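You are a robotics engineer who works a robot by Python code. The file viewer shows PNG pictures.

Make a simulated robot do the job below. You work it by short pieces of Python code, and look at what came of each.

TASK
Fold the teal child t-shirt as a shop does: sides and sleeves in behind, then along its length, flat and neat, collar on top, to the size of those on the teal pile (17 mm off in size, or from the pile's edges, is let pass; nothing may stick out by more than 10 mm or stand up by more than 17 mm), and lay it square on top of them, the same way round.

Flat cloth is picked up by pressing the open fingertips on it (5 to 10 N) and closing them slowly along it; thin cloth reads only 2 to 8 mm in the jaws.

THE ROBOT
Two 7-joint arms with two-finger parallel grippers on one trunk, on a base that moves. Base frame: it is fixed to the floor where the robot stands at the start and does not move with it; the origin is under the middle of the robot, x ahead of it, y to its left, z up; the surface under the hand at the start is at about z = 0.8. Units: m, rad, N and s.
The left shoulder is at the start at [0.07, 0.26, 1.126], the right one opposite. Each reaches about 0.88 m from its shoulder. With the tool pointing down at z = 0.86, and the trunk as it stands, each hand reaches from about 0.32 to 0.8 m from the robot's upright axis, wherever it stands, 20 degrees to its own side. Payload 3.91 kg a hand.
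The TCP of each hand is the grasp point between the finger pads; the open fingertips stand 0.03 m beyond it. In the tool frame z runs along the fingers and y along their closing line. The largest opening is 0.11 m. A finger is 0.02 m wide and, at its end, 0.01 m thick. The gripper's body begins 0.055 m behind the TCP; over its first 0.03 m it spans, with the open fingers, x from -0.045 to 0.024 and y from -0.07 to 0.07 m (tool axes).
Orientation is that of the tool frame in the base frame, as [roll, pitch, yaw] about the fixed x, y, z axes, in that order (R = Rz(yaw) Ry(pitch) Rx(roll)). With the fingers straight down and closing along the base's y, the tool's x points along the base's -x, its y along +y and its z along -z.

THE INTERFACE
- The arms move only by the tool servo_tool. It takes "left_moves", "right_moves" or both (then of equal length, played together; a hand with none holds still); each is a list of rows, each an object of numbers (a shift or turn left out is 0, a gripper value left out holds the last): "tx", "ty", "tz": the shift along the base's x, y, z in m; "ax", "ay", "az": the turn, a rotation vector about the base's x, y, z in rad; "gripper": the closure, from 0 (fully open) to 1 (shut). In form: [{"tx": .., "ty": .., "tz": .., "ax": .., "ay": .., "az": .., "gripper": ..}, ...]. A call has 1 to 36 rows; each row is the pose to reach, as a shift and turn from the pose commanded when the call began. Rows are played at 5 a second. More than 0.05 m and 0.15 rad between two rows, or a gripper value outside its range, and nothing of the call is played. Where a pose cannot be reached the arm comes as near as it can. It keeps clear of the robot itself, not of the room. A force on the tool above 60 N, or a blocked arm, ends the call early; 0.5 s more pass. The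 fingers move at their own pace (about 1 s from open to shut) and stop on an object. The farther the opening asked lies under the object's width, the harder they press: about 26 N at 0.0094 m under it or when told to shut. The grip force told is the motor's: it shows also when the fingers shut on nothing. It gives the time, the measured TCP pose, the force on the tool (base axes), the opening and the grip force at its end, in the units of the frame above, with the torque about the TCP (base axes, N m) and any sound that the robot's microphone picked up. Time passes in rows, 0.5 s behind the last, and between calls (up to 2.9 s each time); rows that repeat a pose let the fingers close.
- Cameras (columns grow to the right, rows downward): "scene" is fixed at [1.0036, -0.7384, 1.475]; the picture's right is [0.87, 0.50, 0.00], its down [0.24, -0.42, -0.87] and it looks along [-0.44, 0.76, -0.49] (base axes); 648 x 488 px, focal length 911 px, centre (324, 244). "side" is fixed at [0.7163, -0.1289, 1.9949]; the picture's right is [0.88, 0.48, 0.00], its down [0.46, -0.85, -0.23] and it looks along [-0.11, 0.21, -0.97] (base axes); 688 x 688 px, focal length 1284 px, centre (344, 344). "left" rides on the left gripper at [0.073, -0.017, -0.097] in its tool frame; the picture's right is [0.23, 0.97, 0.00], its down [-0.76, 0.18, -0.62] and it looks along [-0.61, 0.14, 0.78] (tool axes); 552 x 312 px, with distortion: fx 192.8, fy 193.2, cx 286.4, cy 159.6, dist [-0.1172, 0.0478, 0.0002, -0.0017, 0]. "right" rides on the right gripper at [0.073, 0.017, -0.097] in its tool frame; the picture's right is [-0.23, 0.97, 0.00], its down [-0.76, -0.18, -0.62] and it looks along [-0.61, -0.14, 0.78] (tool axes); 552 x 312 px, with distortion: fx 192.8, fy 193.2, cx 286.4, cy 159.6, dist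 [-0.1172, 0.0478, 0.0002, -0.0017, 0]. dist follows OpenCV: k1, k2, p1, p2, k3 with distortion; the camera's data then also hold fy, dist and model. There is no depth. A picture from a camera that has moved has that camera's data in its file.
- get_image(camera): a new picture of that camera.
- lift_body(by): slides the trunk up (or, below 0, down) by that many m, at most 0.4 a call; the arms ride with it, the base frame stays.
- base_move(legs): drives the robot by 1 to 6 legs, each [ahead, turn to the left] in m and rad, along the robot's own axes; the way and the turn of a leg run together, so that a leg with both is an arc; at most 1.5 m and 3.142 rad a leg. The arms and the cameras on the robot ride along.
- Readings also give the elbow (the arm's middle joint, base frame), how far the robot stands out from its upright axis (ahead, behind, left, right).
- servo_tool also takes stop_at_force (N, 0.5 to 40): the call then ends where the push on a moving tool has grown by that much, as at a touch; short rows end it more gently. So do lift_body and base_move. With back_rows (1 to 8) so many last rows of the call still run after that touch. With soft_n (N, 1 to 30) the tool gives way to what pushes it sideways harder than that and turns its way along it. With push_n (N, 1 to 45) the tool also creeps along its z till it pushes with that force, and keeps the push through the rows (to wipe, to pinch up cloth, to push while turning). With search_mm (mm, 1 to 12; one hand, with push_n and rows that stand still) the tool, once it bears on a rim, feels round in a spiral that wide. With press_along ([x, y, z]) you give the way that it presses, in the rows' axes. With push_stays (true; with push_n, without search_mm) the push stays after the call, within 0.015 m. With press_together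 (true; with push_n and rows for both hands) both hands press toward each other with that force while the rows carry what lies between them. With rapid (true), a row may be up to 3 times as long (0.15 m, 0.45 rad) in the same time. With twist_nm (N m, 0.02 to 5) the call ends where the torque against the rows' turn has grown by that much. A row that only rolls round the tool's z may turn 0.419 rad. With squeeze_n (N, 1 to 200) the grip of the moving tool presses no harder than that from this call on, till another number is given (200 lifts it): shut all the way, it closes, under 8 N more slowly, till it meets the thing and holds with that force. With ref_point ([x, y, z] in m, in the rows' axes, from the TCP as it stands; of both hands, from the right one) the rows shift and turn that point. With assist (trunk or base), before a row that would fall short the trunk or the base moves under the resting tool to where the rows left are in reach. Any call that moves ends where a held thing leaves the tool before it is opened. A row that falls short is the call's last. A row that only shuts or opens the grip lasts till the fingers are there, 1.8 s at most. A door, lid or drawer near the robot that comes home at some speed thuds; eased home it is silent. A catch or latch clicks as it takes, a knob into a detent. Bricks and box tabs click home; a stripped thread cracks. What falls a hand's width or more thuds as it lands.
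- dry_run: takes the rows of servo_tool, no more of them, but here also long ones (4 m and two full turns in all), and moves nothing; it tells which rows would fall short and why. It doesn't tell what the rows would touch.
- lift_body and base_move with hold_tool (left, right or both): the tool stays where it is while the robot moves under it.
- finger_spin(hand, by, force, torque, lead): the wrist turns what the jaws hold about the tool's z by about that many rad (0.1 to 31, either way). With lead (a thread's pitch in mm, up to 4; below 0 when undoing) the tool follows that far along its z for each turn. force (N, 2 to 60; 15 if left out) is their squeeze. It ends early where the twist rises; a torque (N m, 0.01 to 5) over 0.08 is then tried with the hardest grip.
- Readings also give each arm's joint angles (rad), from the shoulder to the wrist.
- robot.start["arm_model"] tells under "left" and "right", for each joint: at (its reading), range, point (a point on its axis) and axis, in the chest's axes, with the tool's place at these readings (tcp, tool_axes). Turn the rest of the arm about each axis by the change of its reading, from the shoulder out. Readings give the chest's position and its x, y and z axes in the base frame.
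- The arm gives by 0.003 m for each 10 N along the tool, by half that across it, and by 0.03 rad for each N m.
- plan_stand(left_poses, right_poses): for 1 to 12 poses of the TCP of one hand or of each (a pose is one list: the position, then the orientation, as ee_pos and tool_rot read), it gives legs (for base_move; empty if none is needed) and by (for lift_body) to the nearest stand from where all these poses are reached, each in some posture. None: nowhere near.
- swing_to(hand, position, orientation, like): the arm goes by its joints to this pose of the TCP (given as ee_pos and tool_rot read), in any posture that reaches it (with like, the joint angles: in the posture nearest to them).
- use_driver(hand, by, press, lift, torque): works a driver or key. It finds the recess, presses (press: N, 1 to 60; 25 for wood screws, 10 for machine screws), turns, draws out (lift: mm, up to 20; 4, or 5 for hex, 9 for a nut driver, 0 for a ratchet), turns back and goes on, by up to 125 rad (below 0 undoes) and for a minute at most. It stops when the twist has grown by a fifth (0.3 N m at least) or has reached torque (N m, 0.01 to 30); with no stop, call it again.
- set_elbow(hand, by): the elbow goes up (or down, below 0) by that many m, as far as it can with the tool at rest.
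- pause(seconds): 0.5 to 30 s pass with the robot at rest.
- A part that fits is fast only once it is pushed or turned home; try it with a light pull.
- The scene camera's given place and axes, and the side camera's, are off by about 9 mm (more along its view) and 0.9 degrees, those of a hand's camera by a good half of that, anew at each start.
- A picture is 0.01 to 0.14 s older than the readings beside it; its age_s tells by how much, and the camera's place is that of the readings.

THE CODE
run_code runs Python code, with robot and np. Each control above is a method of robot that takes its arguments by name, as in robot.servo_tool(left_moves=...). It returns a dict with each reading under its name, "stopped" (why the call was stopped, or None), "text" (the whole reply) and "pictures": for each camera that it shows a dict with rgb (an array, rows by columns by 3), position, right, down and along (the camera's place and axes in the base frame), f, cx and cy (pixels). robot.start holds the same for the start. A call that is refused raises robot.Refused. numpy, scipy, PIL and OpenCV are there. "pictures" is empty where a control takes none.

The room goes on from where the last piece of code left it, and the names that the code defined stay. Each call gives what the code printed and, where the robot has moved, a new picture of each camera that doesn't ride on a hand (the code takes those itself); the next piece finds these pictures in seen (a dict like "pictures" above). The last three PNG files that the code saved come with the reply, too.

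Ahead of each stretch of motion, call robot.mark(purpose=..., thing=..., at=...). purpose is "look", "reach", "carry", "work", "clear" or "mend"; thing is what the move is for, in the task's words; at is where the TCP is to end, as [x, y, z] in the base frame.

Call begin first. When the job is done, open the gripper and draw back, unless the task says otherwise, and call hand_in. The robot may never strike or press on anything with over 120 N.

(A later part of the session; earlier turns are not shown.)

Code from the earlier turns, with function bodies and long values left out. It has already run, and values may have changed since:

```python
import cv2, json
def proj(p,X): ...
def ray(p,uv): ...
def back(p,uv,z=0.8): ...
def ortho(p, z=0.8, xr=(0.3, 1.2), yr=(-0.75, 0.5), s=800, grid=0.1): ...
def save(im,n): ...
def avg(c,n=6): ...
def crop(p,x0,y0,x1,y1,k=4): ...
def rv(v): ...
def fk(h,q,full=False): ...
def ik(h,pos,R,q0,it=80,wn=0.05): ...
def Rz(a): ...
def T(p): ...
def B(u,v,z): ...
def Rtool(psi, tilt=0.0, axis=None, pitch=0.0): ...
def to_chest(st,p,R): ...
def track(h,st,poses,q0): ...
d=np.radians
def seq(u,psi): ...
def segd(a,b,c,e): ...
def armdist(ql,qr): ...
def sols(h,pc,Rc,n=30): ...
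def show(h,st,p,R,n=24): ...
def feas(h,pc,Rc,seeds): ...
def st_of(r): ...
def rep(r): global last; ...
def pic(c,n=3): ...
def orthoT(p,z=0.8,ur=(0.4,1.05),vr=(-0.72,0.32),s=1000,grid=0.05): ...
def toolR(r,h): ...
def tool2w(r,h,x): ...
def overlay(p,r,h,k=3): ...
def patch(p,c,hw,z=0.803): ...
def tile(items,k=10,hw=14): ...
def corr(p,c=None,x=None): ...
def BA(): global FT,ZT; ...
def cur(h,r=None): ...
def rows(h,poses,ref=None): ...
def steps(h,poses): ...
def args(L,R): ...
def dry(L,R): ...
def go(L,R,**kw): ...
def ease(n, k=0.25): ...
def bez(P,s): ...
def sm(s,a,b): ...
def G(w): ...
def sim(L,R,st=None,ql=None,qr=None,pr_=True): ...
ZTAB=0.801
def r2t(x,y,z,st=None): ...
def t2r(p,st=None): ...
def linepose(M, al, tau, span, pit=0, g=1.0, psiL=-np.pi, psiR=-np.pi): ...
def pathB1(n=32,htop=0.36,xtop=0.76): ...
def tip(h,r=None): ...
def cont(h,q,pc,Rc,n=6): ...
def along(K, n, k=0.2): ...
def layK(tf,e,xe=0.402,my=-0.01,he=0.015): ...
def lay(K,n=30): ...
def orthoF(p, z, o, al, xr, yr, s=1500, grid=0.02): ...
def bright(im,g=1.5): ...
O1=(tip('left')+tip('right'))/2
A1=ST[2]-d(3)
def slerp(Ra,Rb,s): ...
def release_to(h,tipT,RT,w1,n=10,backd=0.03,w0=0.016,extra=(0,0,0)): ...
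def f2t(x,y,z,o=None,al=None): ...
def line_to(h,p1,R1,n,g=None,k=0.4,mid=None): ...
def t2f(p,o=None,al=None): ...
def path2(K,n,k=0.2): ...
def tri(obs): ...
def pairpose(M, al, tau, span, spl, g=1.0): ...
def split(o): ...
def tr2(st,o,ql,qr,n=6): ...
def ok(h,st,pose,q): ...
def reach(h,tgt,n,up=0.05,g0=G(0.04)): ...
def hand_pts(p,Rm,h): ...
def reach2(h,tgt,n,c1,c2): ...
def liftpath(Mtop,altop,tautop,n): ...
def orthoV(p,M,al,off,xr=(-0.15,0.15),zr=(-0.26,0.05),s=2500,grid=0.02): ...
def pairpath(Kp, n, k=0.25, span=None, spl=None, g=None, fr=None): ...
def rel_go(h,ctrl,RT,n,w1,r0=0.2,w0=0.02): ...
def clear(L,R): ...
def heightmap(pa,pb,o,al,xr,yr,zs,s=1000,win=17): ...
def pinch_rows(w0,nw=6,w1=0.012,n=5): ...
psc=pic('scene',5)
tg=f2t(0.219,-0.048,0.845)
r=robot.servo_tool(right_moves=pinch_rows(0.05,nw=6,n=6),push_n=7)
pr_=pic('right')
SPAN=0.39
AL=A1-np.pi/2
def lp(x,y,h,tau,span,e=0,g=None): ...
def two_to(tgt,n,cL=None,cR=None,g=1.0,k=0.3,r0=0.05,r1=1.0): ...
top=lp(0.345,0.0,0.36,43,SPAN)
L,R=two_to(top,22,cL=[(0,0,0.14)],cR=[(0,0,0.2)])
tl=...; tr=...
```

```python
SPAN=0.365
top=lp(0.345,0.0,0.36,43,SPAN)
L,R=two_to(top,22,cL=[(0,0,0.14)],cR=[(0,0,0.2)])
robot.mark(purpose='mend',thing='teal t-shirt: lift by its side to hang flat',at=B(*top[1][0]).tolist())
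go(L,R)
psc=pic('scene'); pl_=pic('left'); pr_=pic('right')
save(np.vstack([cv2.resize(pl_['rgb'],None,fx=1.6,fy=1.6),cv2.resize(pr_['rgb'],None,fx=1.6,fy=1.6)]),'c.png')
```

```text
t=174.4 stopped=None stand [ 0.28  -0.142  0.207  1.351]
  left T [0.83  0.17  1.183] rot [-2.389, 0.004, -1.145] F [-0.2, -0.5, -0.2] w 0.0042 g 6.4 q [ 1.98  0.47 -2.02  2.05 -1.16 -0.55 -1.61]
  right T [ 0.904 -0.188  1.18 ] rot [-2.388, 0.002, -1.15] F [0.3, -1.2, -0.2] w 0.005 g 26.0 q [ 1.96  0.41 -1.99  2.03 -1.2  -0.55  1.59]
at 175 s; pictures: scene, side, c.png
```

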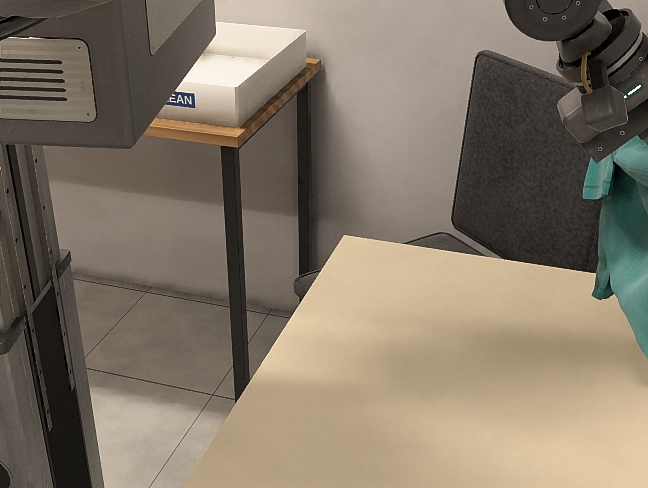

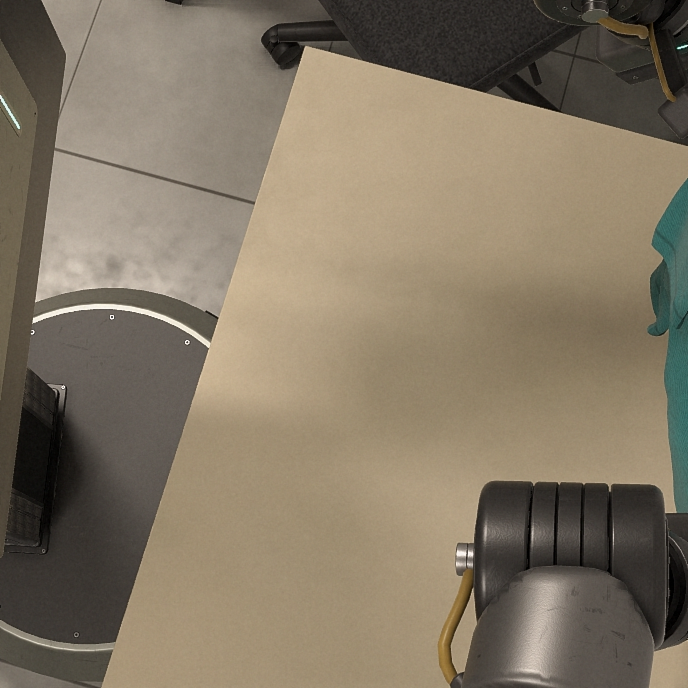

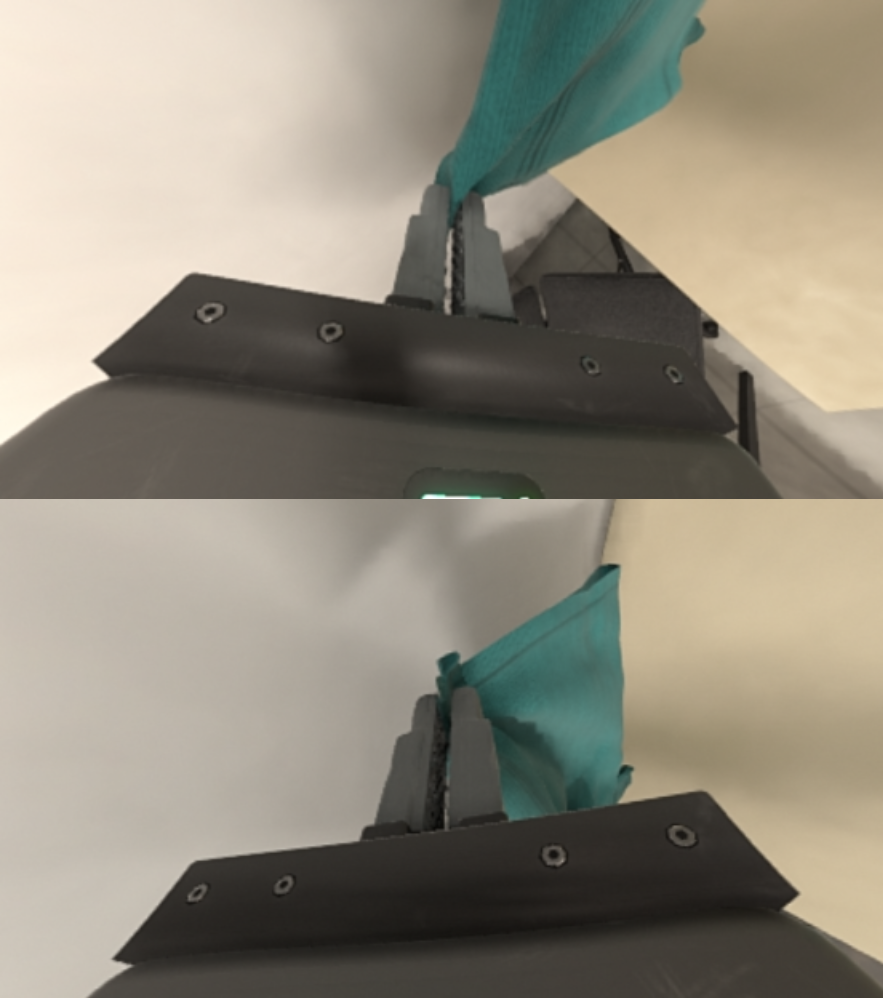

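```python
robot.mark(purpose='mend',thing='teal t-shirt: step back to lay it flat',at=B(*f2t(0.19,-0.18,1.18)).tolist())
r=robot.base_move(legs=[[-0.125,0.0]]); rep(r); ST=st_of(r)
psc=pic('scene'); ps=pic('side'); pl_=pic('left'); pr_=pic('right')
Mm=(tip('left')+tip('right'))/2; print(t2f(tip('left')),t2f(tip('right')))
save(bright(orthoV(psc,Mm,ST[2]-np.pi/2,0.0,xr=(-0.28,0.28),zr=(-0.38,0.05),s=1600),1.3),'a.png')
save(bright(orthoV(pl_,Mm,ST[2]-np.pi/2,0.0,xr=(-0.28,0.28),zr=(-0.38,0.05),s=1600),1.3),'b.png')
```

```text
t=177.3 stopped=None stand [ 0.159 -0.168  0.209  1.351]
  left T [0.71  0.146 1.181] rot [-2.391, 0.004, -1.143] F [-0.2, 0.0, -0.1] w 0.0042 g 6.3 q [ 1.98  0.47 -2.02  2.05 -1.16 -0.55 -1.61]
  right T [ 0.785 -0.211  1.179] rot [-2.389, 0.0, -1.148] F [0.3, -1.2, 0.3] w 0.005 g 25.8 q [ 1.96  0.41 -1.99  2.03 -1.2  -0.55  1.59]
[0.223 0.184 1.159] [ 0.224 -0.182  1.157]
at 179 s; pictures: scene, side, a.png, b.png
```

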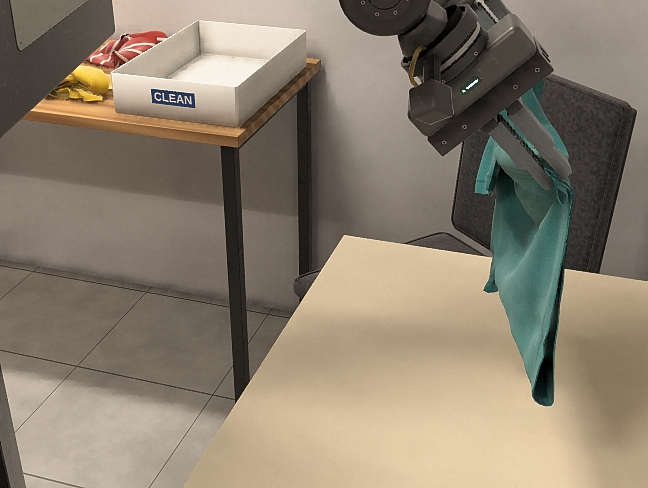

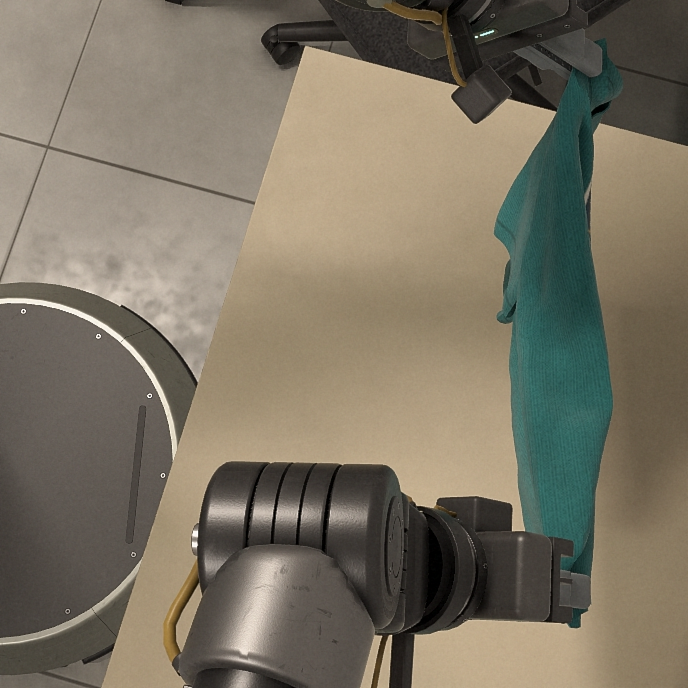

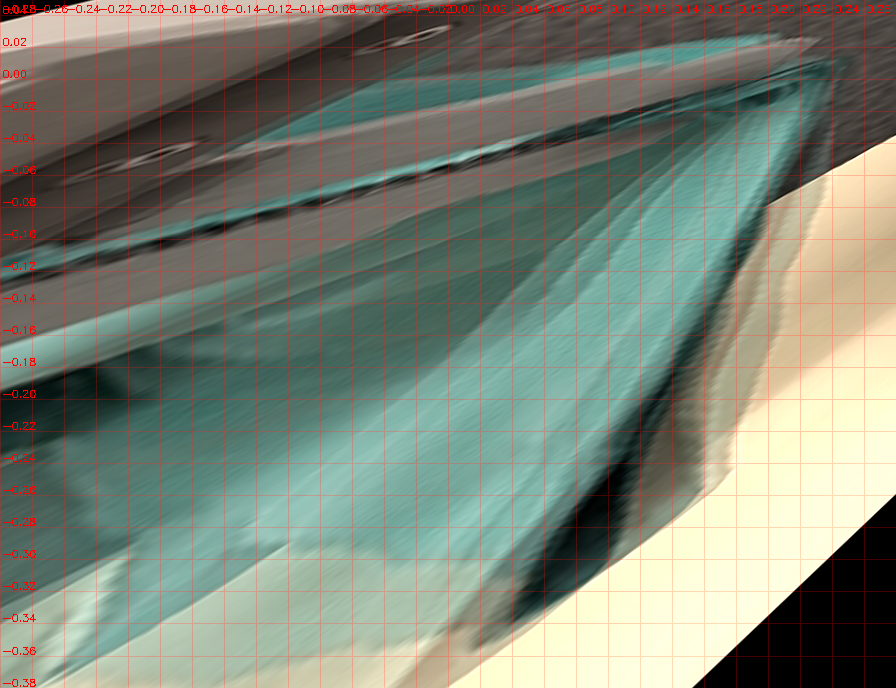

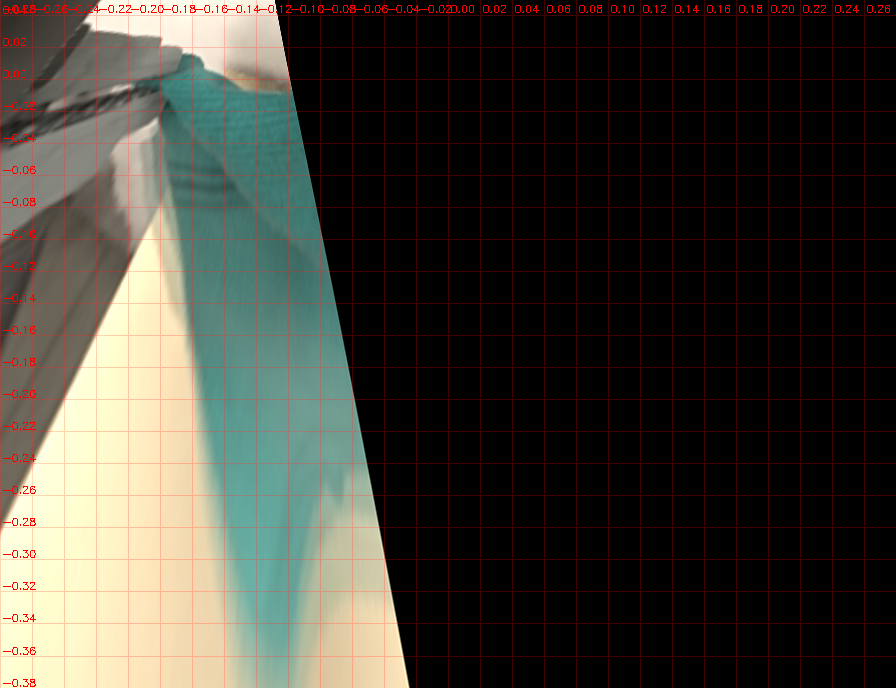

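```python
ps=pic('side',5); psc=pic('scene',5)
save(bright(crop(ps,470,20,650,650,2),1.5),'a.png')
save(bright(crop(psc,450,0,610,420,3),1.4),'b.png')
save(np.vstack([cv2.resize(pl_['rgb'],None,fx=1.6,fy=1.6),cv2.resize(pr_['rgb'],None,fx=1.6,fy=1.6)]),'c.png')
for h in ('left','right'): print(proj(corr(ps),B(*tip(h))),proj(corr(psc),B(*tip(h))))
```

```text
[588.787  66.416] [521.455  48.981]
[574.845 593.376] [560.595 178.028]
at 181 s; pictures: a.png, b.png, c.png
```

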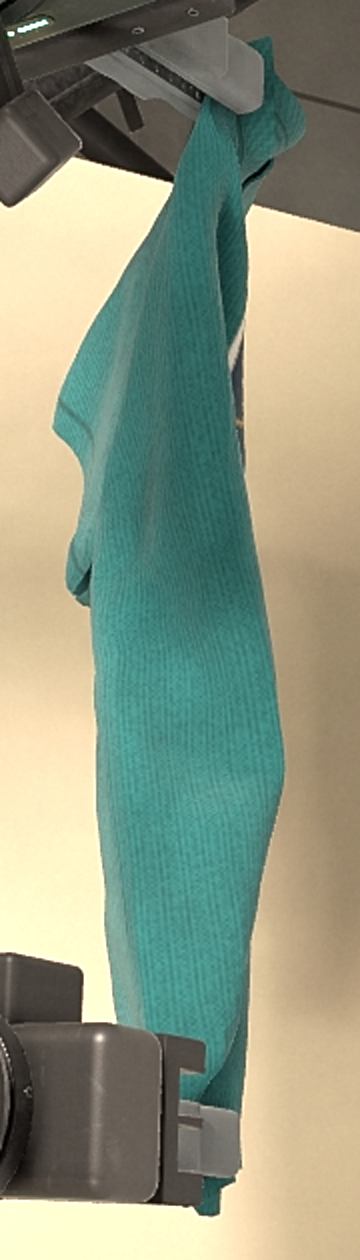

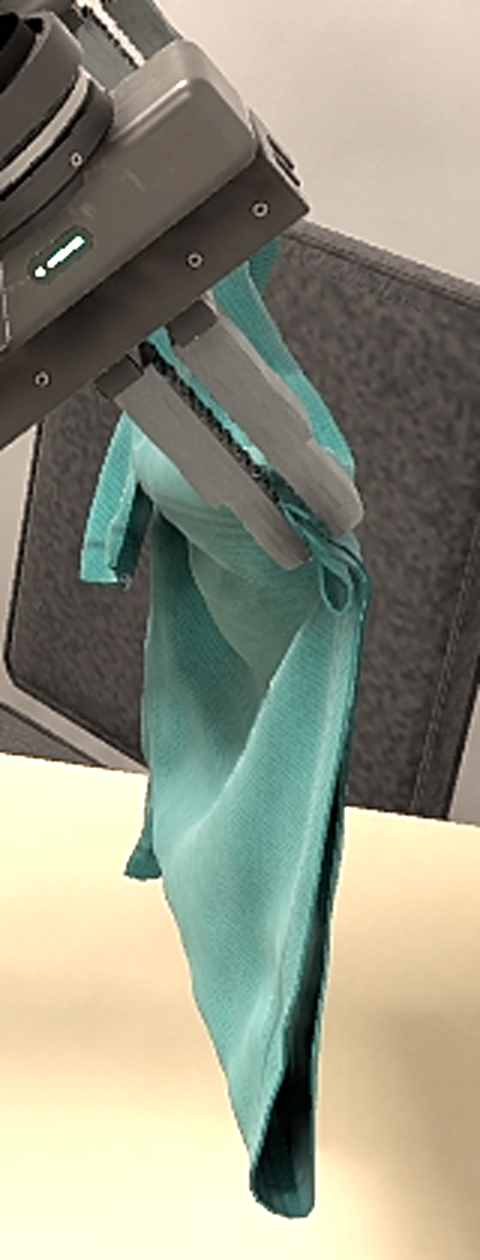

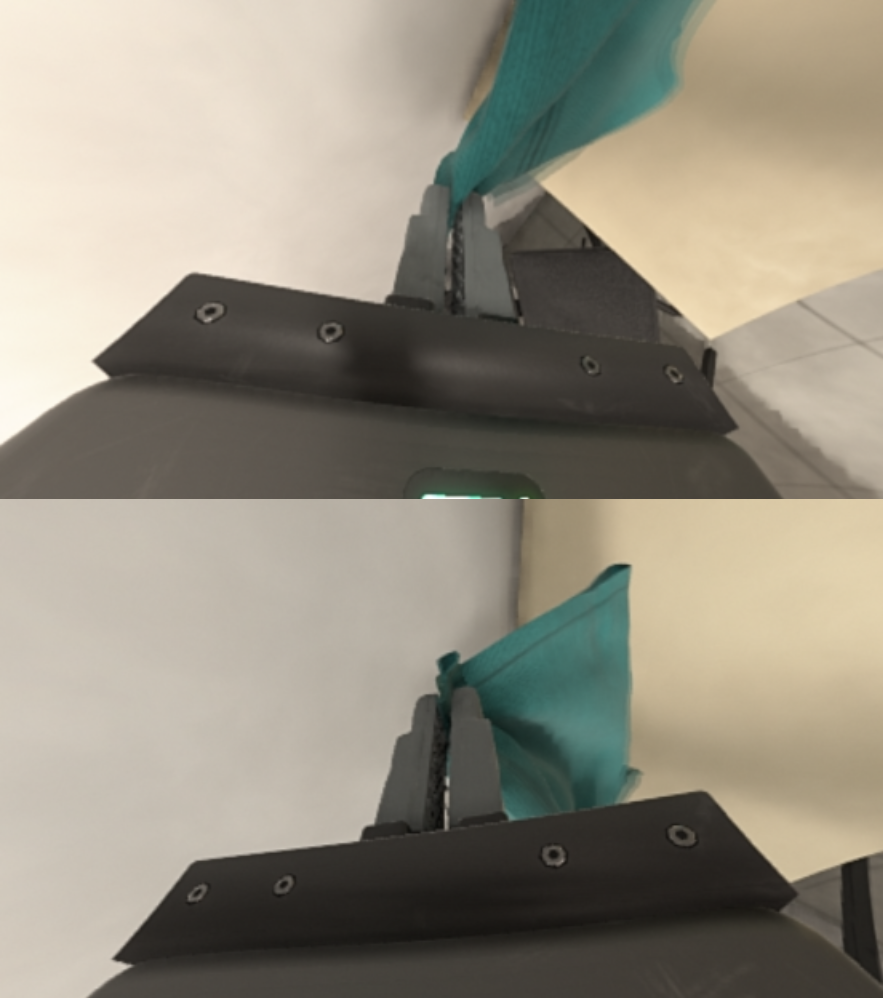

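```python
SPAN=0.395
top=lp(0.235,0.0,0.36,43,SPAN)
L,R=two_to(top,5)
robot.mark(purpose='mend',thing='teal t-shirt: pull the held side taut',at=B(*top[1][0]).tolist())
go(L,R)
ps=pic('side',3); psc=pic('scene',3)
save(bright(crop(ps,470,0,688,688,2),1.5),'a.png')
save(bright(crop(psc,450,0,640,440,3),1.4),'b.png')
```

```text
t=182.1 stopped=None stand [ 0.159 -0.168  0.209  1.351]
  left T [0.716 0.162 1.184] rot [-2.391, -0.002, -1.15] F [-0.1, -0.5, -0.1] w 0.0042 g 6.2 q [ 1.97  0.52 -2.01  2.01 -1.12 -0.53 -1.71]
  right T [ 0.797 -0.224  1.184] rot [-2.386, 0.002, -1.148] F [0.4, -0.7, -0.3] w 0.005 g 26.1 q [ 1.95  0.46 -1.99  2.   -1.16 -0.54  1.5 ]
at 183 s; pictures: scene, side, a.png, b.png
```

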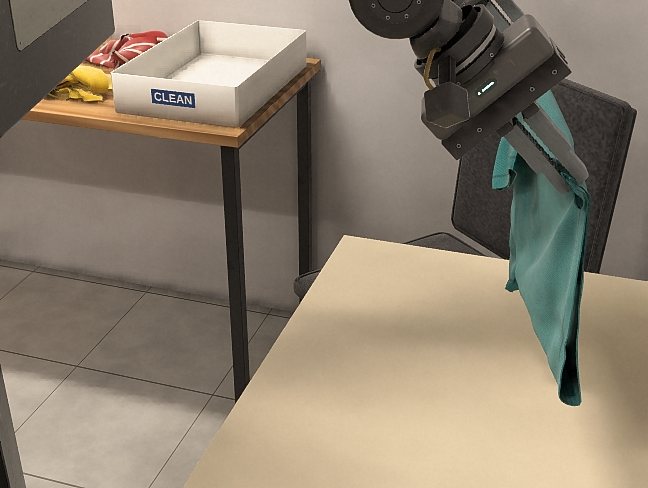

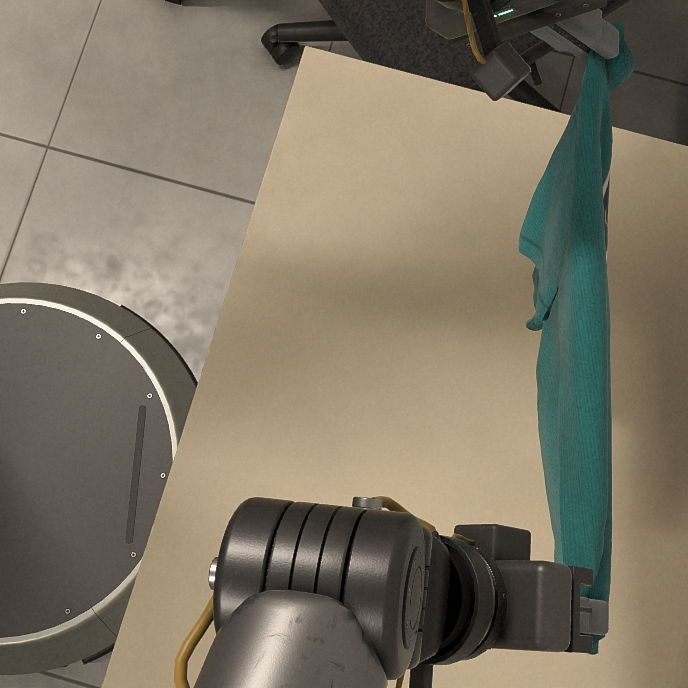

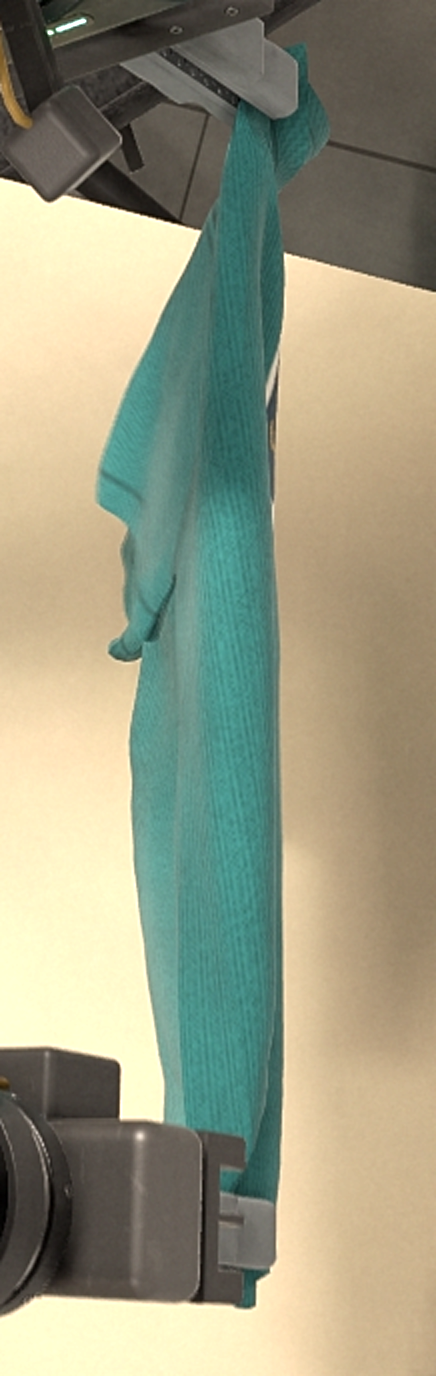

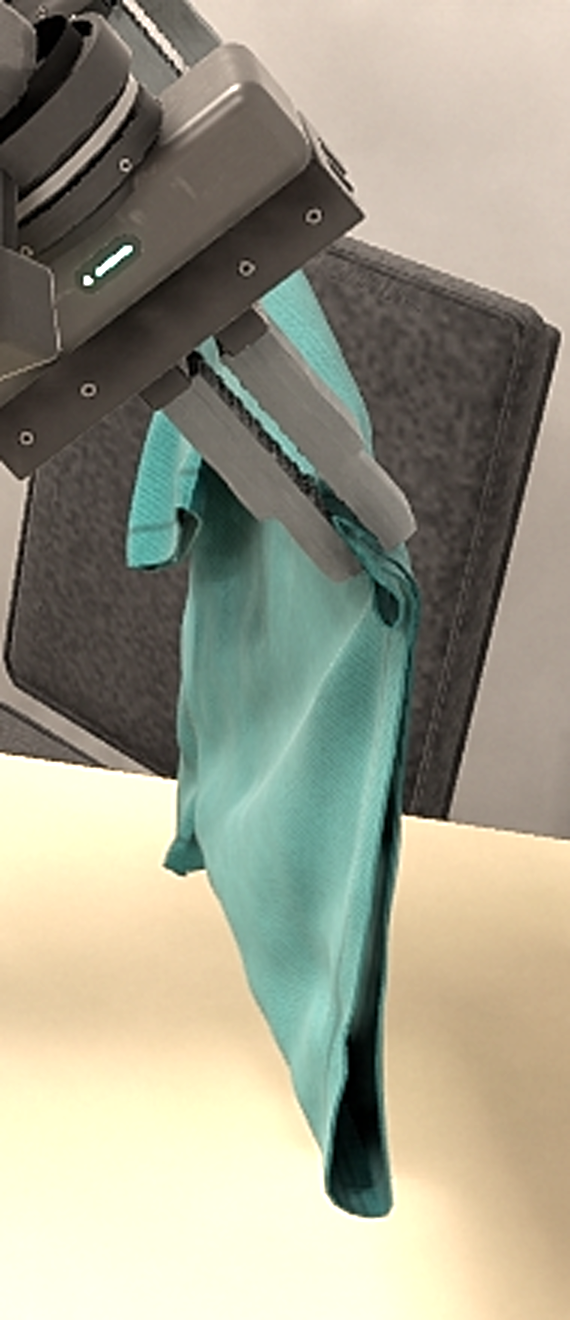

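```python
X,e=tri([(psc,np.array([[508.5,289.]])),(ps,np.array([[530,327.]]))]); print(t2f(X),e)
X,e=tri([(psc,np.array([[493.,188.]])),(ps,np.array([[520,251.]]))]); print(t2f(X),e)
pr_=pic('right'); save(cv2.resize(pr_['rgb'],None,fx=2,fy=2),'c.png')
print(t2f(tip('left')),t2f(tip('right')))
```

```text
[0.223 0.059 0.9  ] [array([[-0.4,  0. ]]), array([[0.5, 0.1]])]
[0.196 0.09  1.019] [array([[0.2, 0. ]]), array([[-0.4, -0. ]])]
[0.233 0.197 1.162] [ 0.233 -0.197  1.162]
at 183 s; pictures: c.png
```

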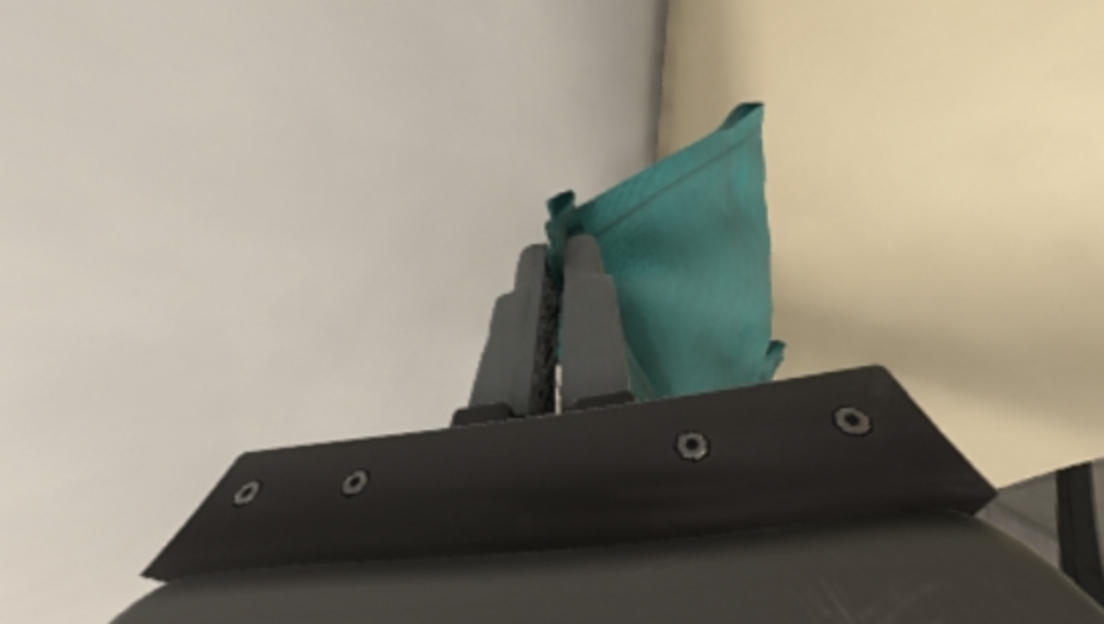

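```python
for P_ in [(0.235,0.12,0.845),(0.25,0.12,0.845),(0.235,0.19,0.94),(0.235,-0.2,0.92)]:
    print(P_,proj(corr(psc),B(*f2t(*P_))),proj(corr(ps),B(*f2t(*P_))))
X,e=tri([(psc,np.array([[570.,405.]])),(pr_,np.array([[375,52.]]))]); print(t2f(X),e)
X,e=tri([(psc,np.array([[508.5,289.]])),(pr_,np.array([[391,172.]]))]); print(t2f(X),e)
pl_=pic('left'); save(cv2.resize(pl_['rgb'],None,fx=2,fy=2),'c.png')
save(bright(crop(ps,490,180,640,380,5),1.8),'a.png')
```

```text
(0.235, 0.12, 0.845) [509.891 300.946] [537.613 278.387]
(0.25, 0.12, 0.845) [521.612 301.553] [553.719 279.426]
(0.235, 0.19, 0.94) [512.725 211.364] [556.083 171.06 ]
(0.235, -0.2, 0.92) [544.211 413.469] [537.933 628.268]
[ 0.26  -0.196  0.929] [array([[ 1.9, -0.6]]), array([[ 1.3, -0.3]])]
[0.224 0.059 0.9  ] [array([[ 0.8, -0.2]]), array([[0.5, 0. ]])]
at 183 s; pictures: c.png, a.png
```

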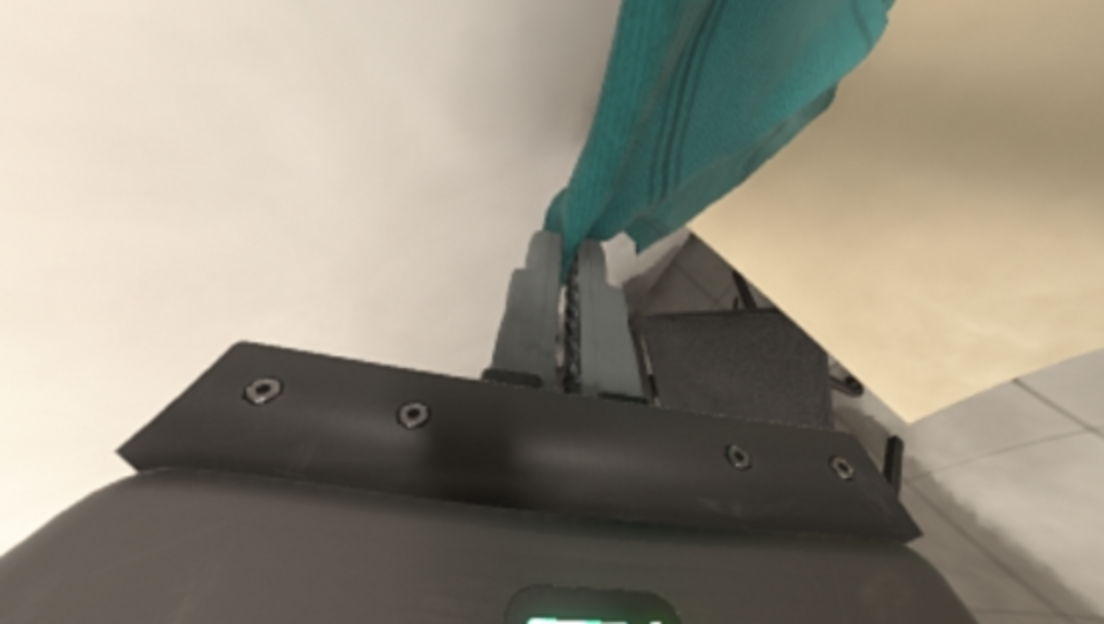

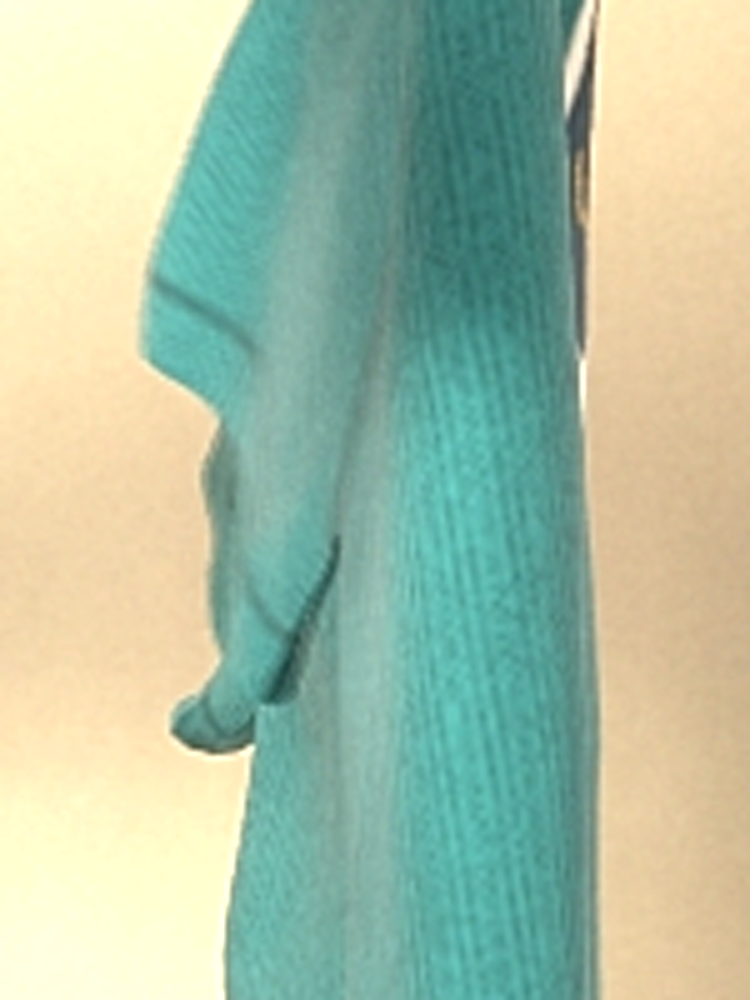

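```python
def layO(K,n,span,k=0.2,g=None):
    return split([lp(x,y,h,t,span,d(e),g) for x,h,t,e,y in along(K,n,k)])
KL=[(0.35,0.35,45,0,0),(0.343,0.33,44,0,0),(0.317,0.302,42,0,0),(0.169,0.15,32,0,0),(0.069,0.055,30,0,0),(0.034,0.026,30,0,0),(0.0,0.014,30,0,0)]
top=lp(0.35,0,0.35,45,SPAN)
L,R=two_to(top,10,k=0.5)
L2,R2=layO(KL,24,SPAN)
print(robot.dry_run(**args(L+L2,R+R2))['text']); _=sim(L+L2,R+R2); print(steps('left',L+L2))
```

```text
every row is in reach
Lerr 0.0 Rerr 0.0 armdist 0.394 q end [ 0.95  0.64 -1.94  2.04 -0.64 -1.24 -2.24] [ 0.84  0.61 -1.75  2.02 -0.84 -1.28  0.97]
(np.float64(0.024823398725193038), 0.023690519333919552)
at 183 s; pictures: scene, side
```

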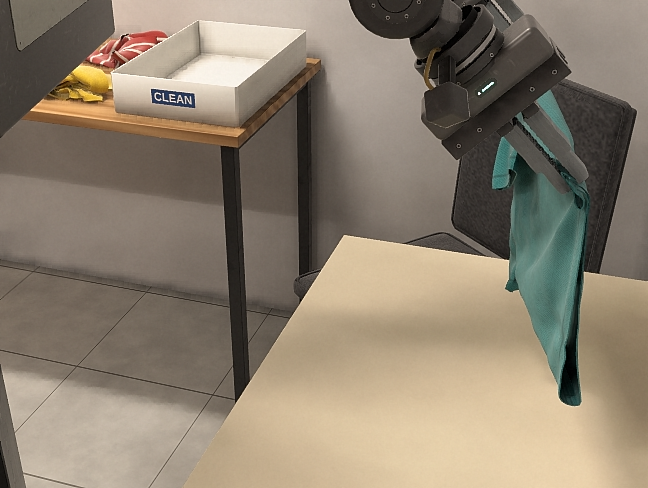

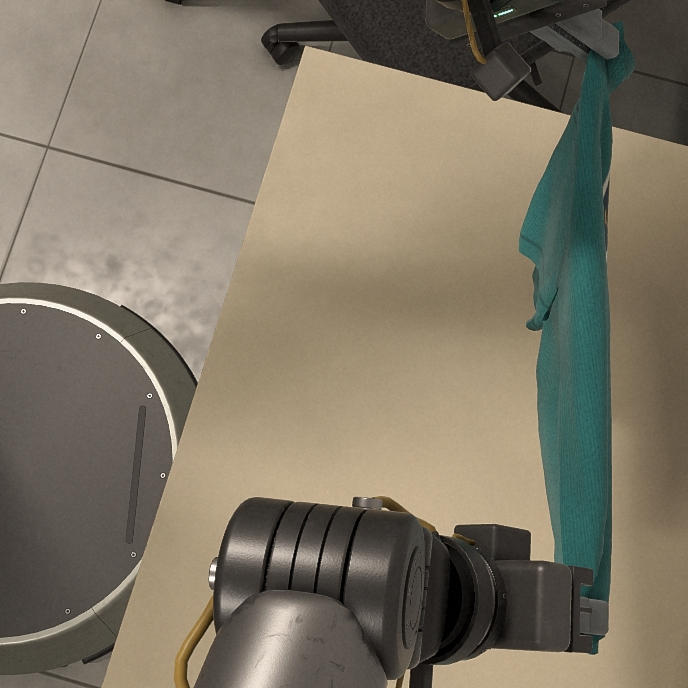

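```python
L2,R2=layO(KL,28,SPAN)
robot.mark(purpose='mend',thing='teal t-shirt: lay it out flat, face up',at=B(*R2[-1][0]).tolist())
go(L,R); go(L2,R2)
ps=pic('side',3)
save(bright(orthoF(ps,0.806,O1,A1,(-0.06,0.4),(-0.28,0.32),s=1600),1.3),'a.png')
```

```text
t=185.7 stopped=None stand [ 0.159 -0.168  0.209  1.351]
  left T [0.83  0.186 1.172] rot [-2.358, -0.003, -1.147] F [-0.5, -0.6, 0.0] w 0.0042 g 6.4 q [ 1.85  0.44 -2.    1.53 -0.89 -0.43 -2.1 ]
  right T [ 0.911 -0.202  1.173] rot [-2.358, 0.0, -1.15] F [0.1, -0.7, -0.2] w 0.005 g 25.8 q [ 1.84  0.4  -1.99  1.52 -0.92 -0.44  1.08]
t=191.8 stopped=None stand [ 0.159 -0.168  0.209  1.35 ]
  left T [0.493 0.115 0.841] rot [-2.613, 0.0, -1.15] F [0.0, -0.5, 0.2] w 0.0042 g 6.0 q [ 1.13  0.52 -2.21  2.05 -0.66 -1.22 -1.96]
  right T [ 0.575 -0.272  0.841] rot [-2.616, -0.004, -1.148] F [0.1, -0.6, 0.2] w 0.005 g 25.6 q [ 1.13  0.41 -2.19  2.03 -0.95 -1.22  1.51]
at 192 s; pictures: scene, side, a.png
```

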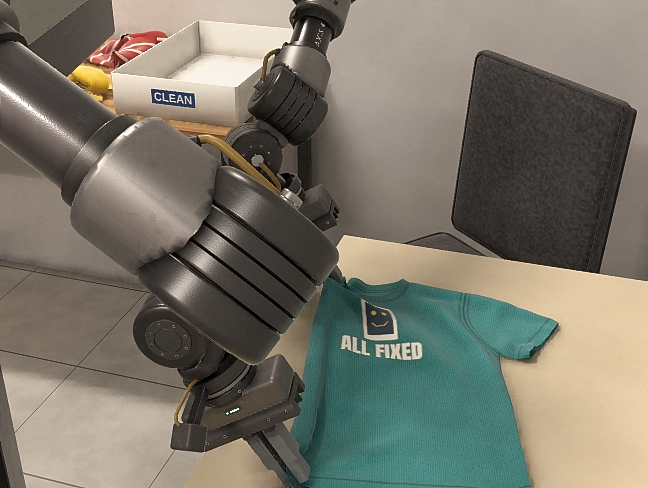

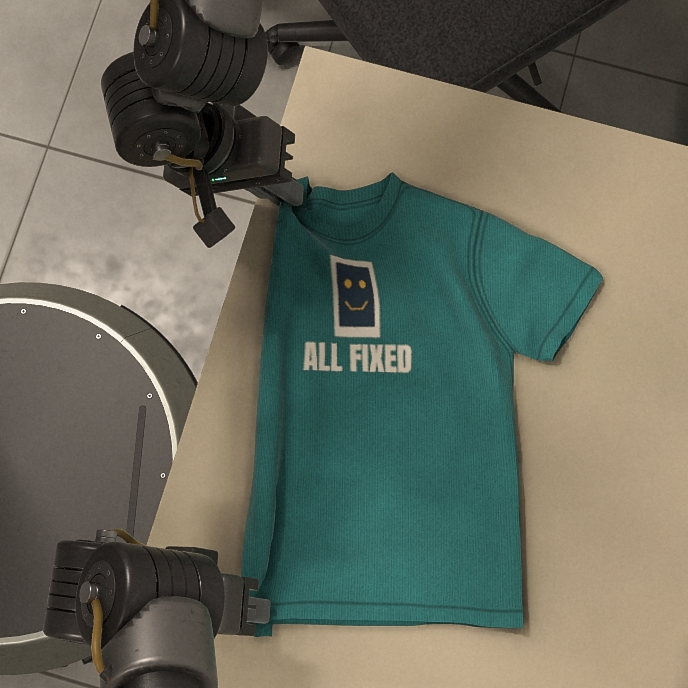

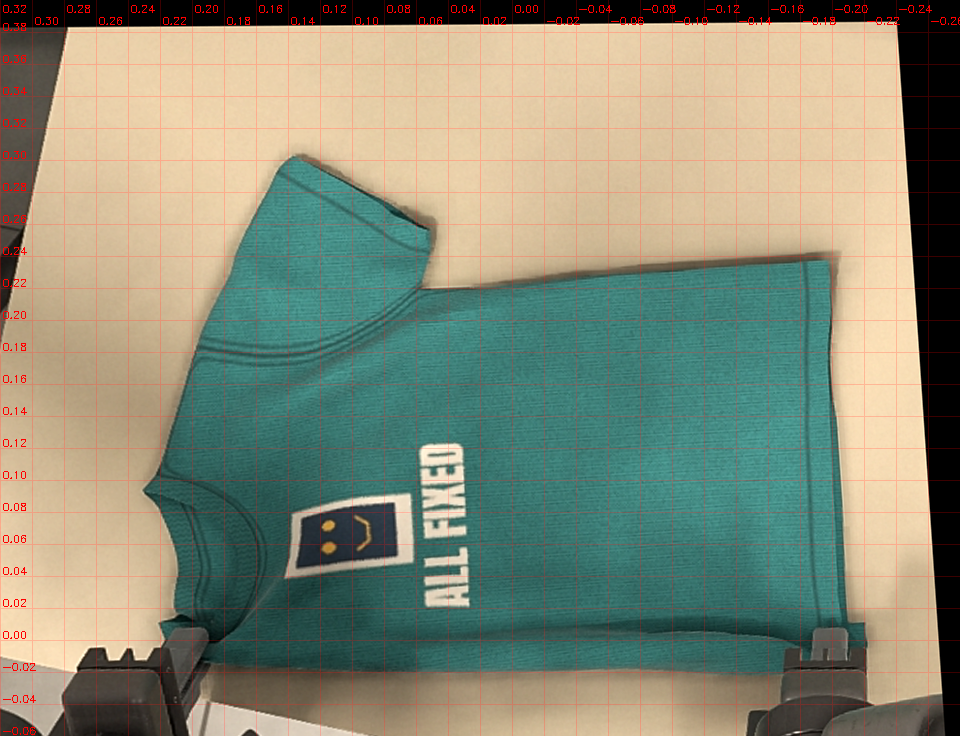

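```python
ps=pic('side',6); psA=ps; pscA=pic('scene',5)
save(bright(orthoF(ps,0.806,O1,A1,(-0.02,0.32),(0.0,0.26),s=3200,grid=0.01),1.5),'a.png')
save(bright(orthoF(ps,0.806,O1,A1,(-0.02,0.27),(-0.24,0.0),s=3200,grid=0.01),1.5),'b.png')
save(bright(crop(pscA,300,260,580,488,4),1.3),'c.png')
```

```text
at 192 s; pictures: a.png, b.png, c.png
```

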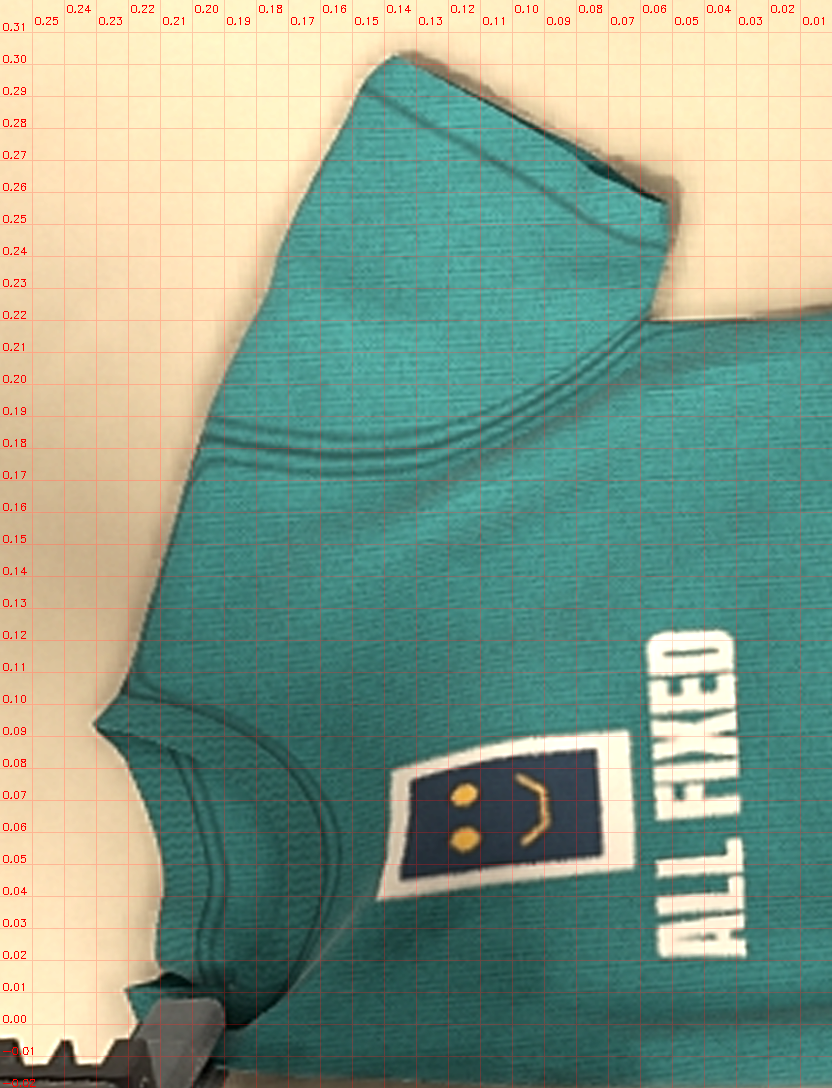

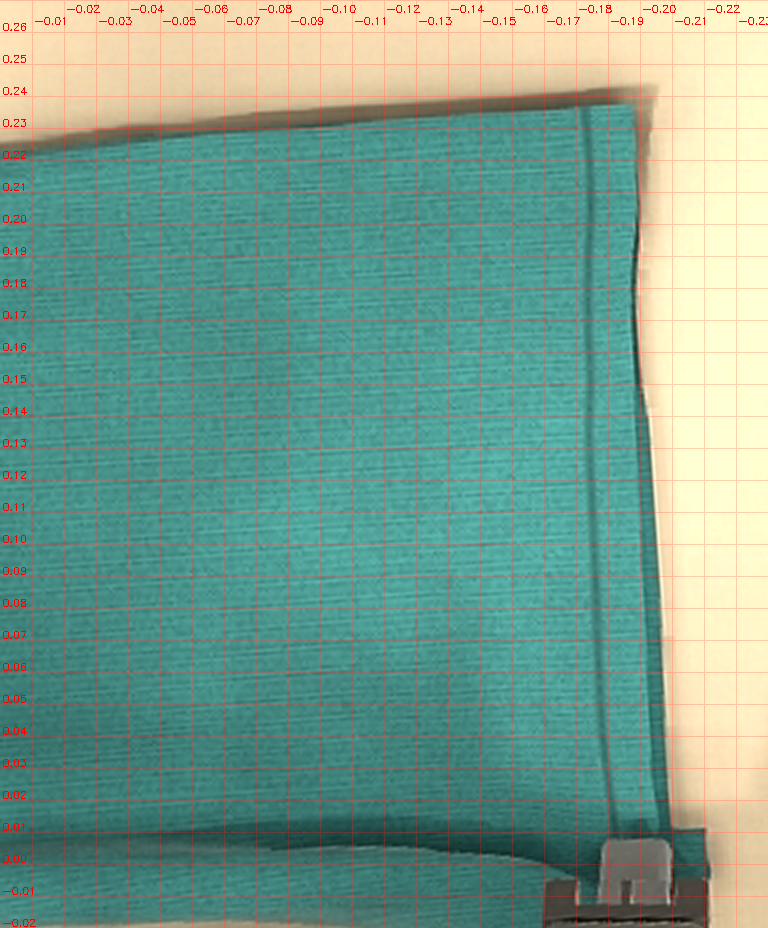

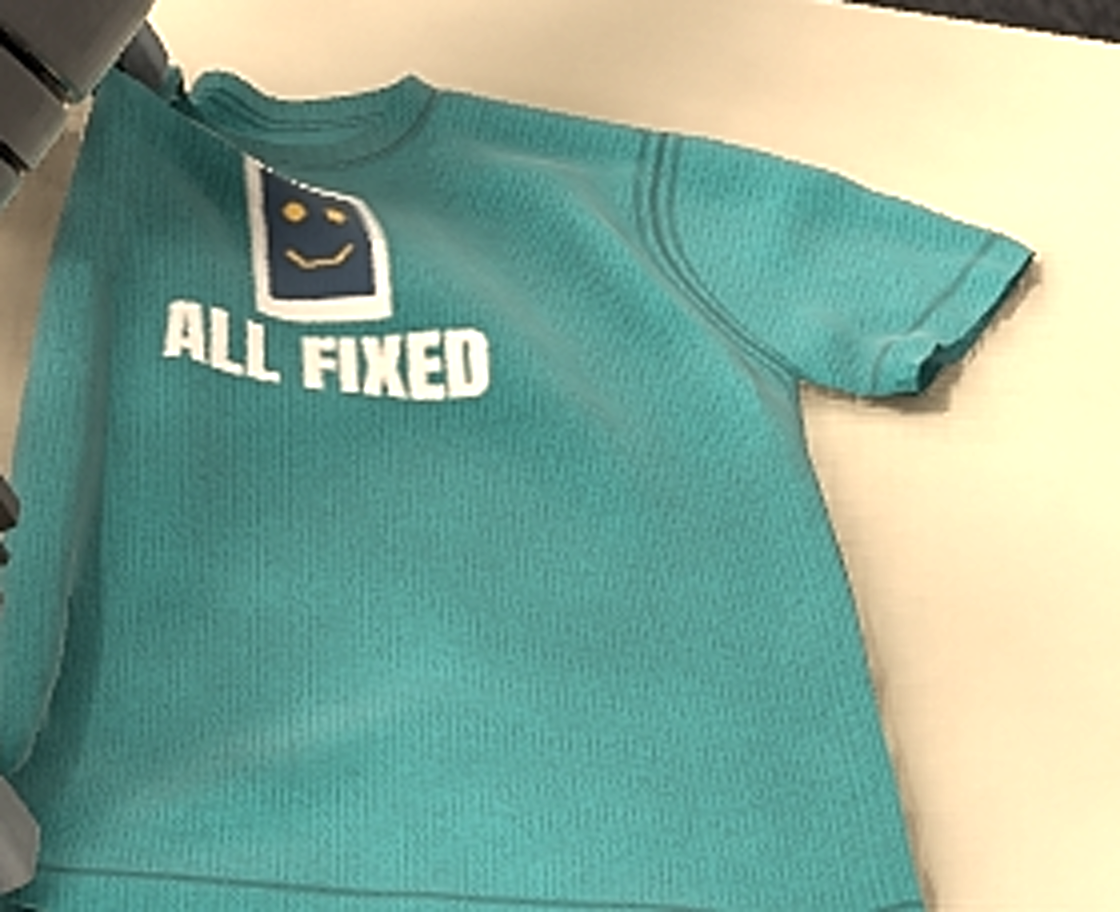

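```python
def ribfield(p,xr,yr,z=0.81,s=3000,sig=14):
    im=orthoF(p,z,O1,A1,xr,yr,s,0); g=im[...,1].astype(np.float32)
    g=cv2.GaussianBlur(g,(0,0),0.8)-cv2.GaussianBlur(g,(0,0),3.0); g=np.clip(g,-6,6)
    gr=cv2.Sobel(g,cv2.CV_32F,0,1); gc=cv2.Sobel(g,cv2.CV_32F,1,0)
    b=lambda x:cv2.GaussianBlur(x,(0,0),sig)
    Jrr,Jcc,Jrc=b(gr*gr),b(gc*gc),b(gr*gc)
    th=0.5*np.arctan2(2*Jrc,Jrr-Jcc)   # normal direction angle from row axis
    return im,-np.tan(th)              # d row / d col along ribs
def trace(sl,xr,yr,s,x,y,y1):
    r=(xr[1]-x)*s; c=(yr[1]-y)*s; c1=(yr[1]-y1)*s; st=np.sign(c1-c); P_=[]
    while (c1-c)*st>0:
        r+=st*np.clip(sl[int(r),int(c)],-0.4,0.4); c+=st; P_.append((c,r))
    return np.array(P_),xr[1]-r/s
xr,yr=(-0.02,0.27),(-0.22,0.24)
im,sl=ribfield(psA,xr,yr); im=bright(im,1.5)
for x in (0.072,0.123,0.143,0.162,0.18,0.2):
    P1,xh=trace(sl,xr,yr,3000,x,0.02,-0.172); P2,xs=trace(sl,xr,yr,3000,x,0.02,0.2 if 0.13<x<0.17 else 0.06)
    print(x,'hem',round(xh,4),'up',round(xs,4))
    for P_ in (P1,P2): cv2.polylines(im,[P_.round().astype(np.int32)],False,(255,0,0),1)
save(im,'a.png')
```

```text
0.072 hem 0.0803 up 0.069
0.123 hem 0.1335 up 0.1199
0.143 hem 0.1526 up 0.1226
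0.162 hem 0.1692 up 0.1489
0.18 hem 0.1909 up 0.1778
0.2 hem 0.2101 up 0.1984
at 192 s; pictures: a.png
```

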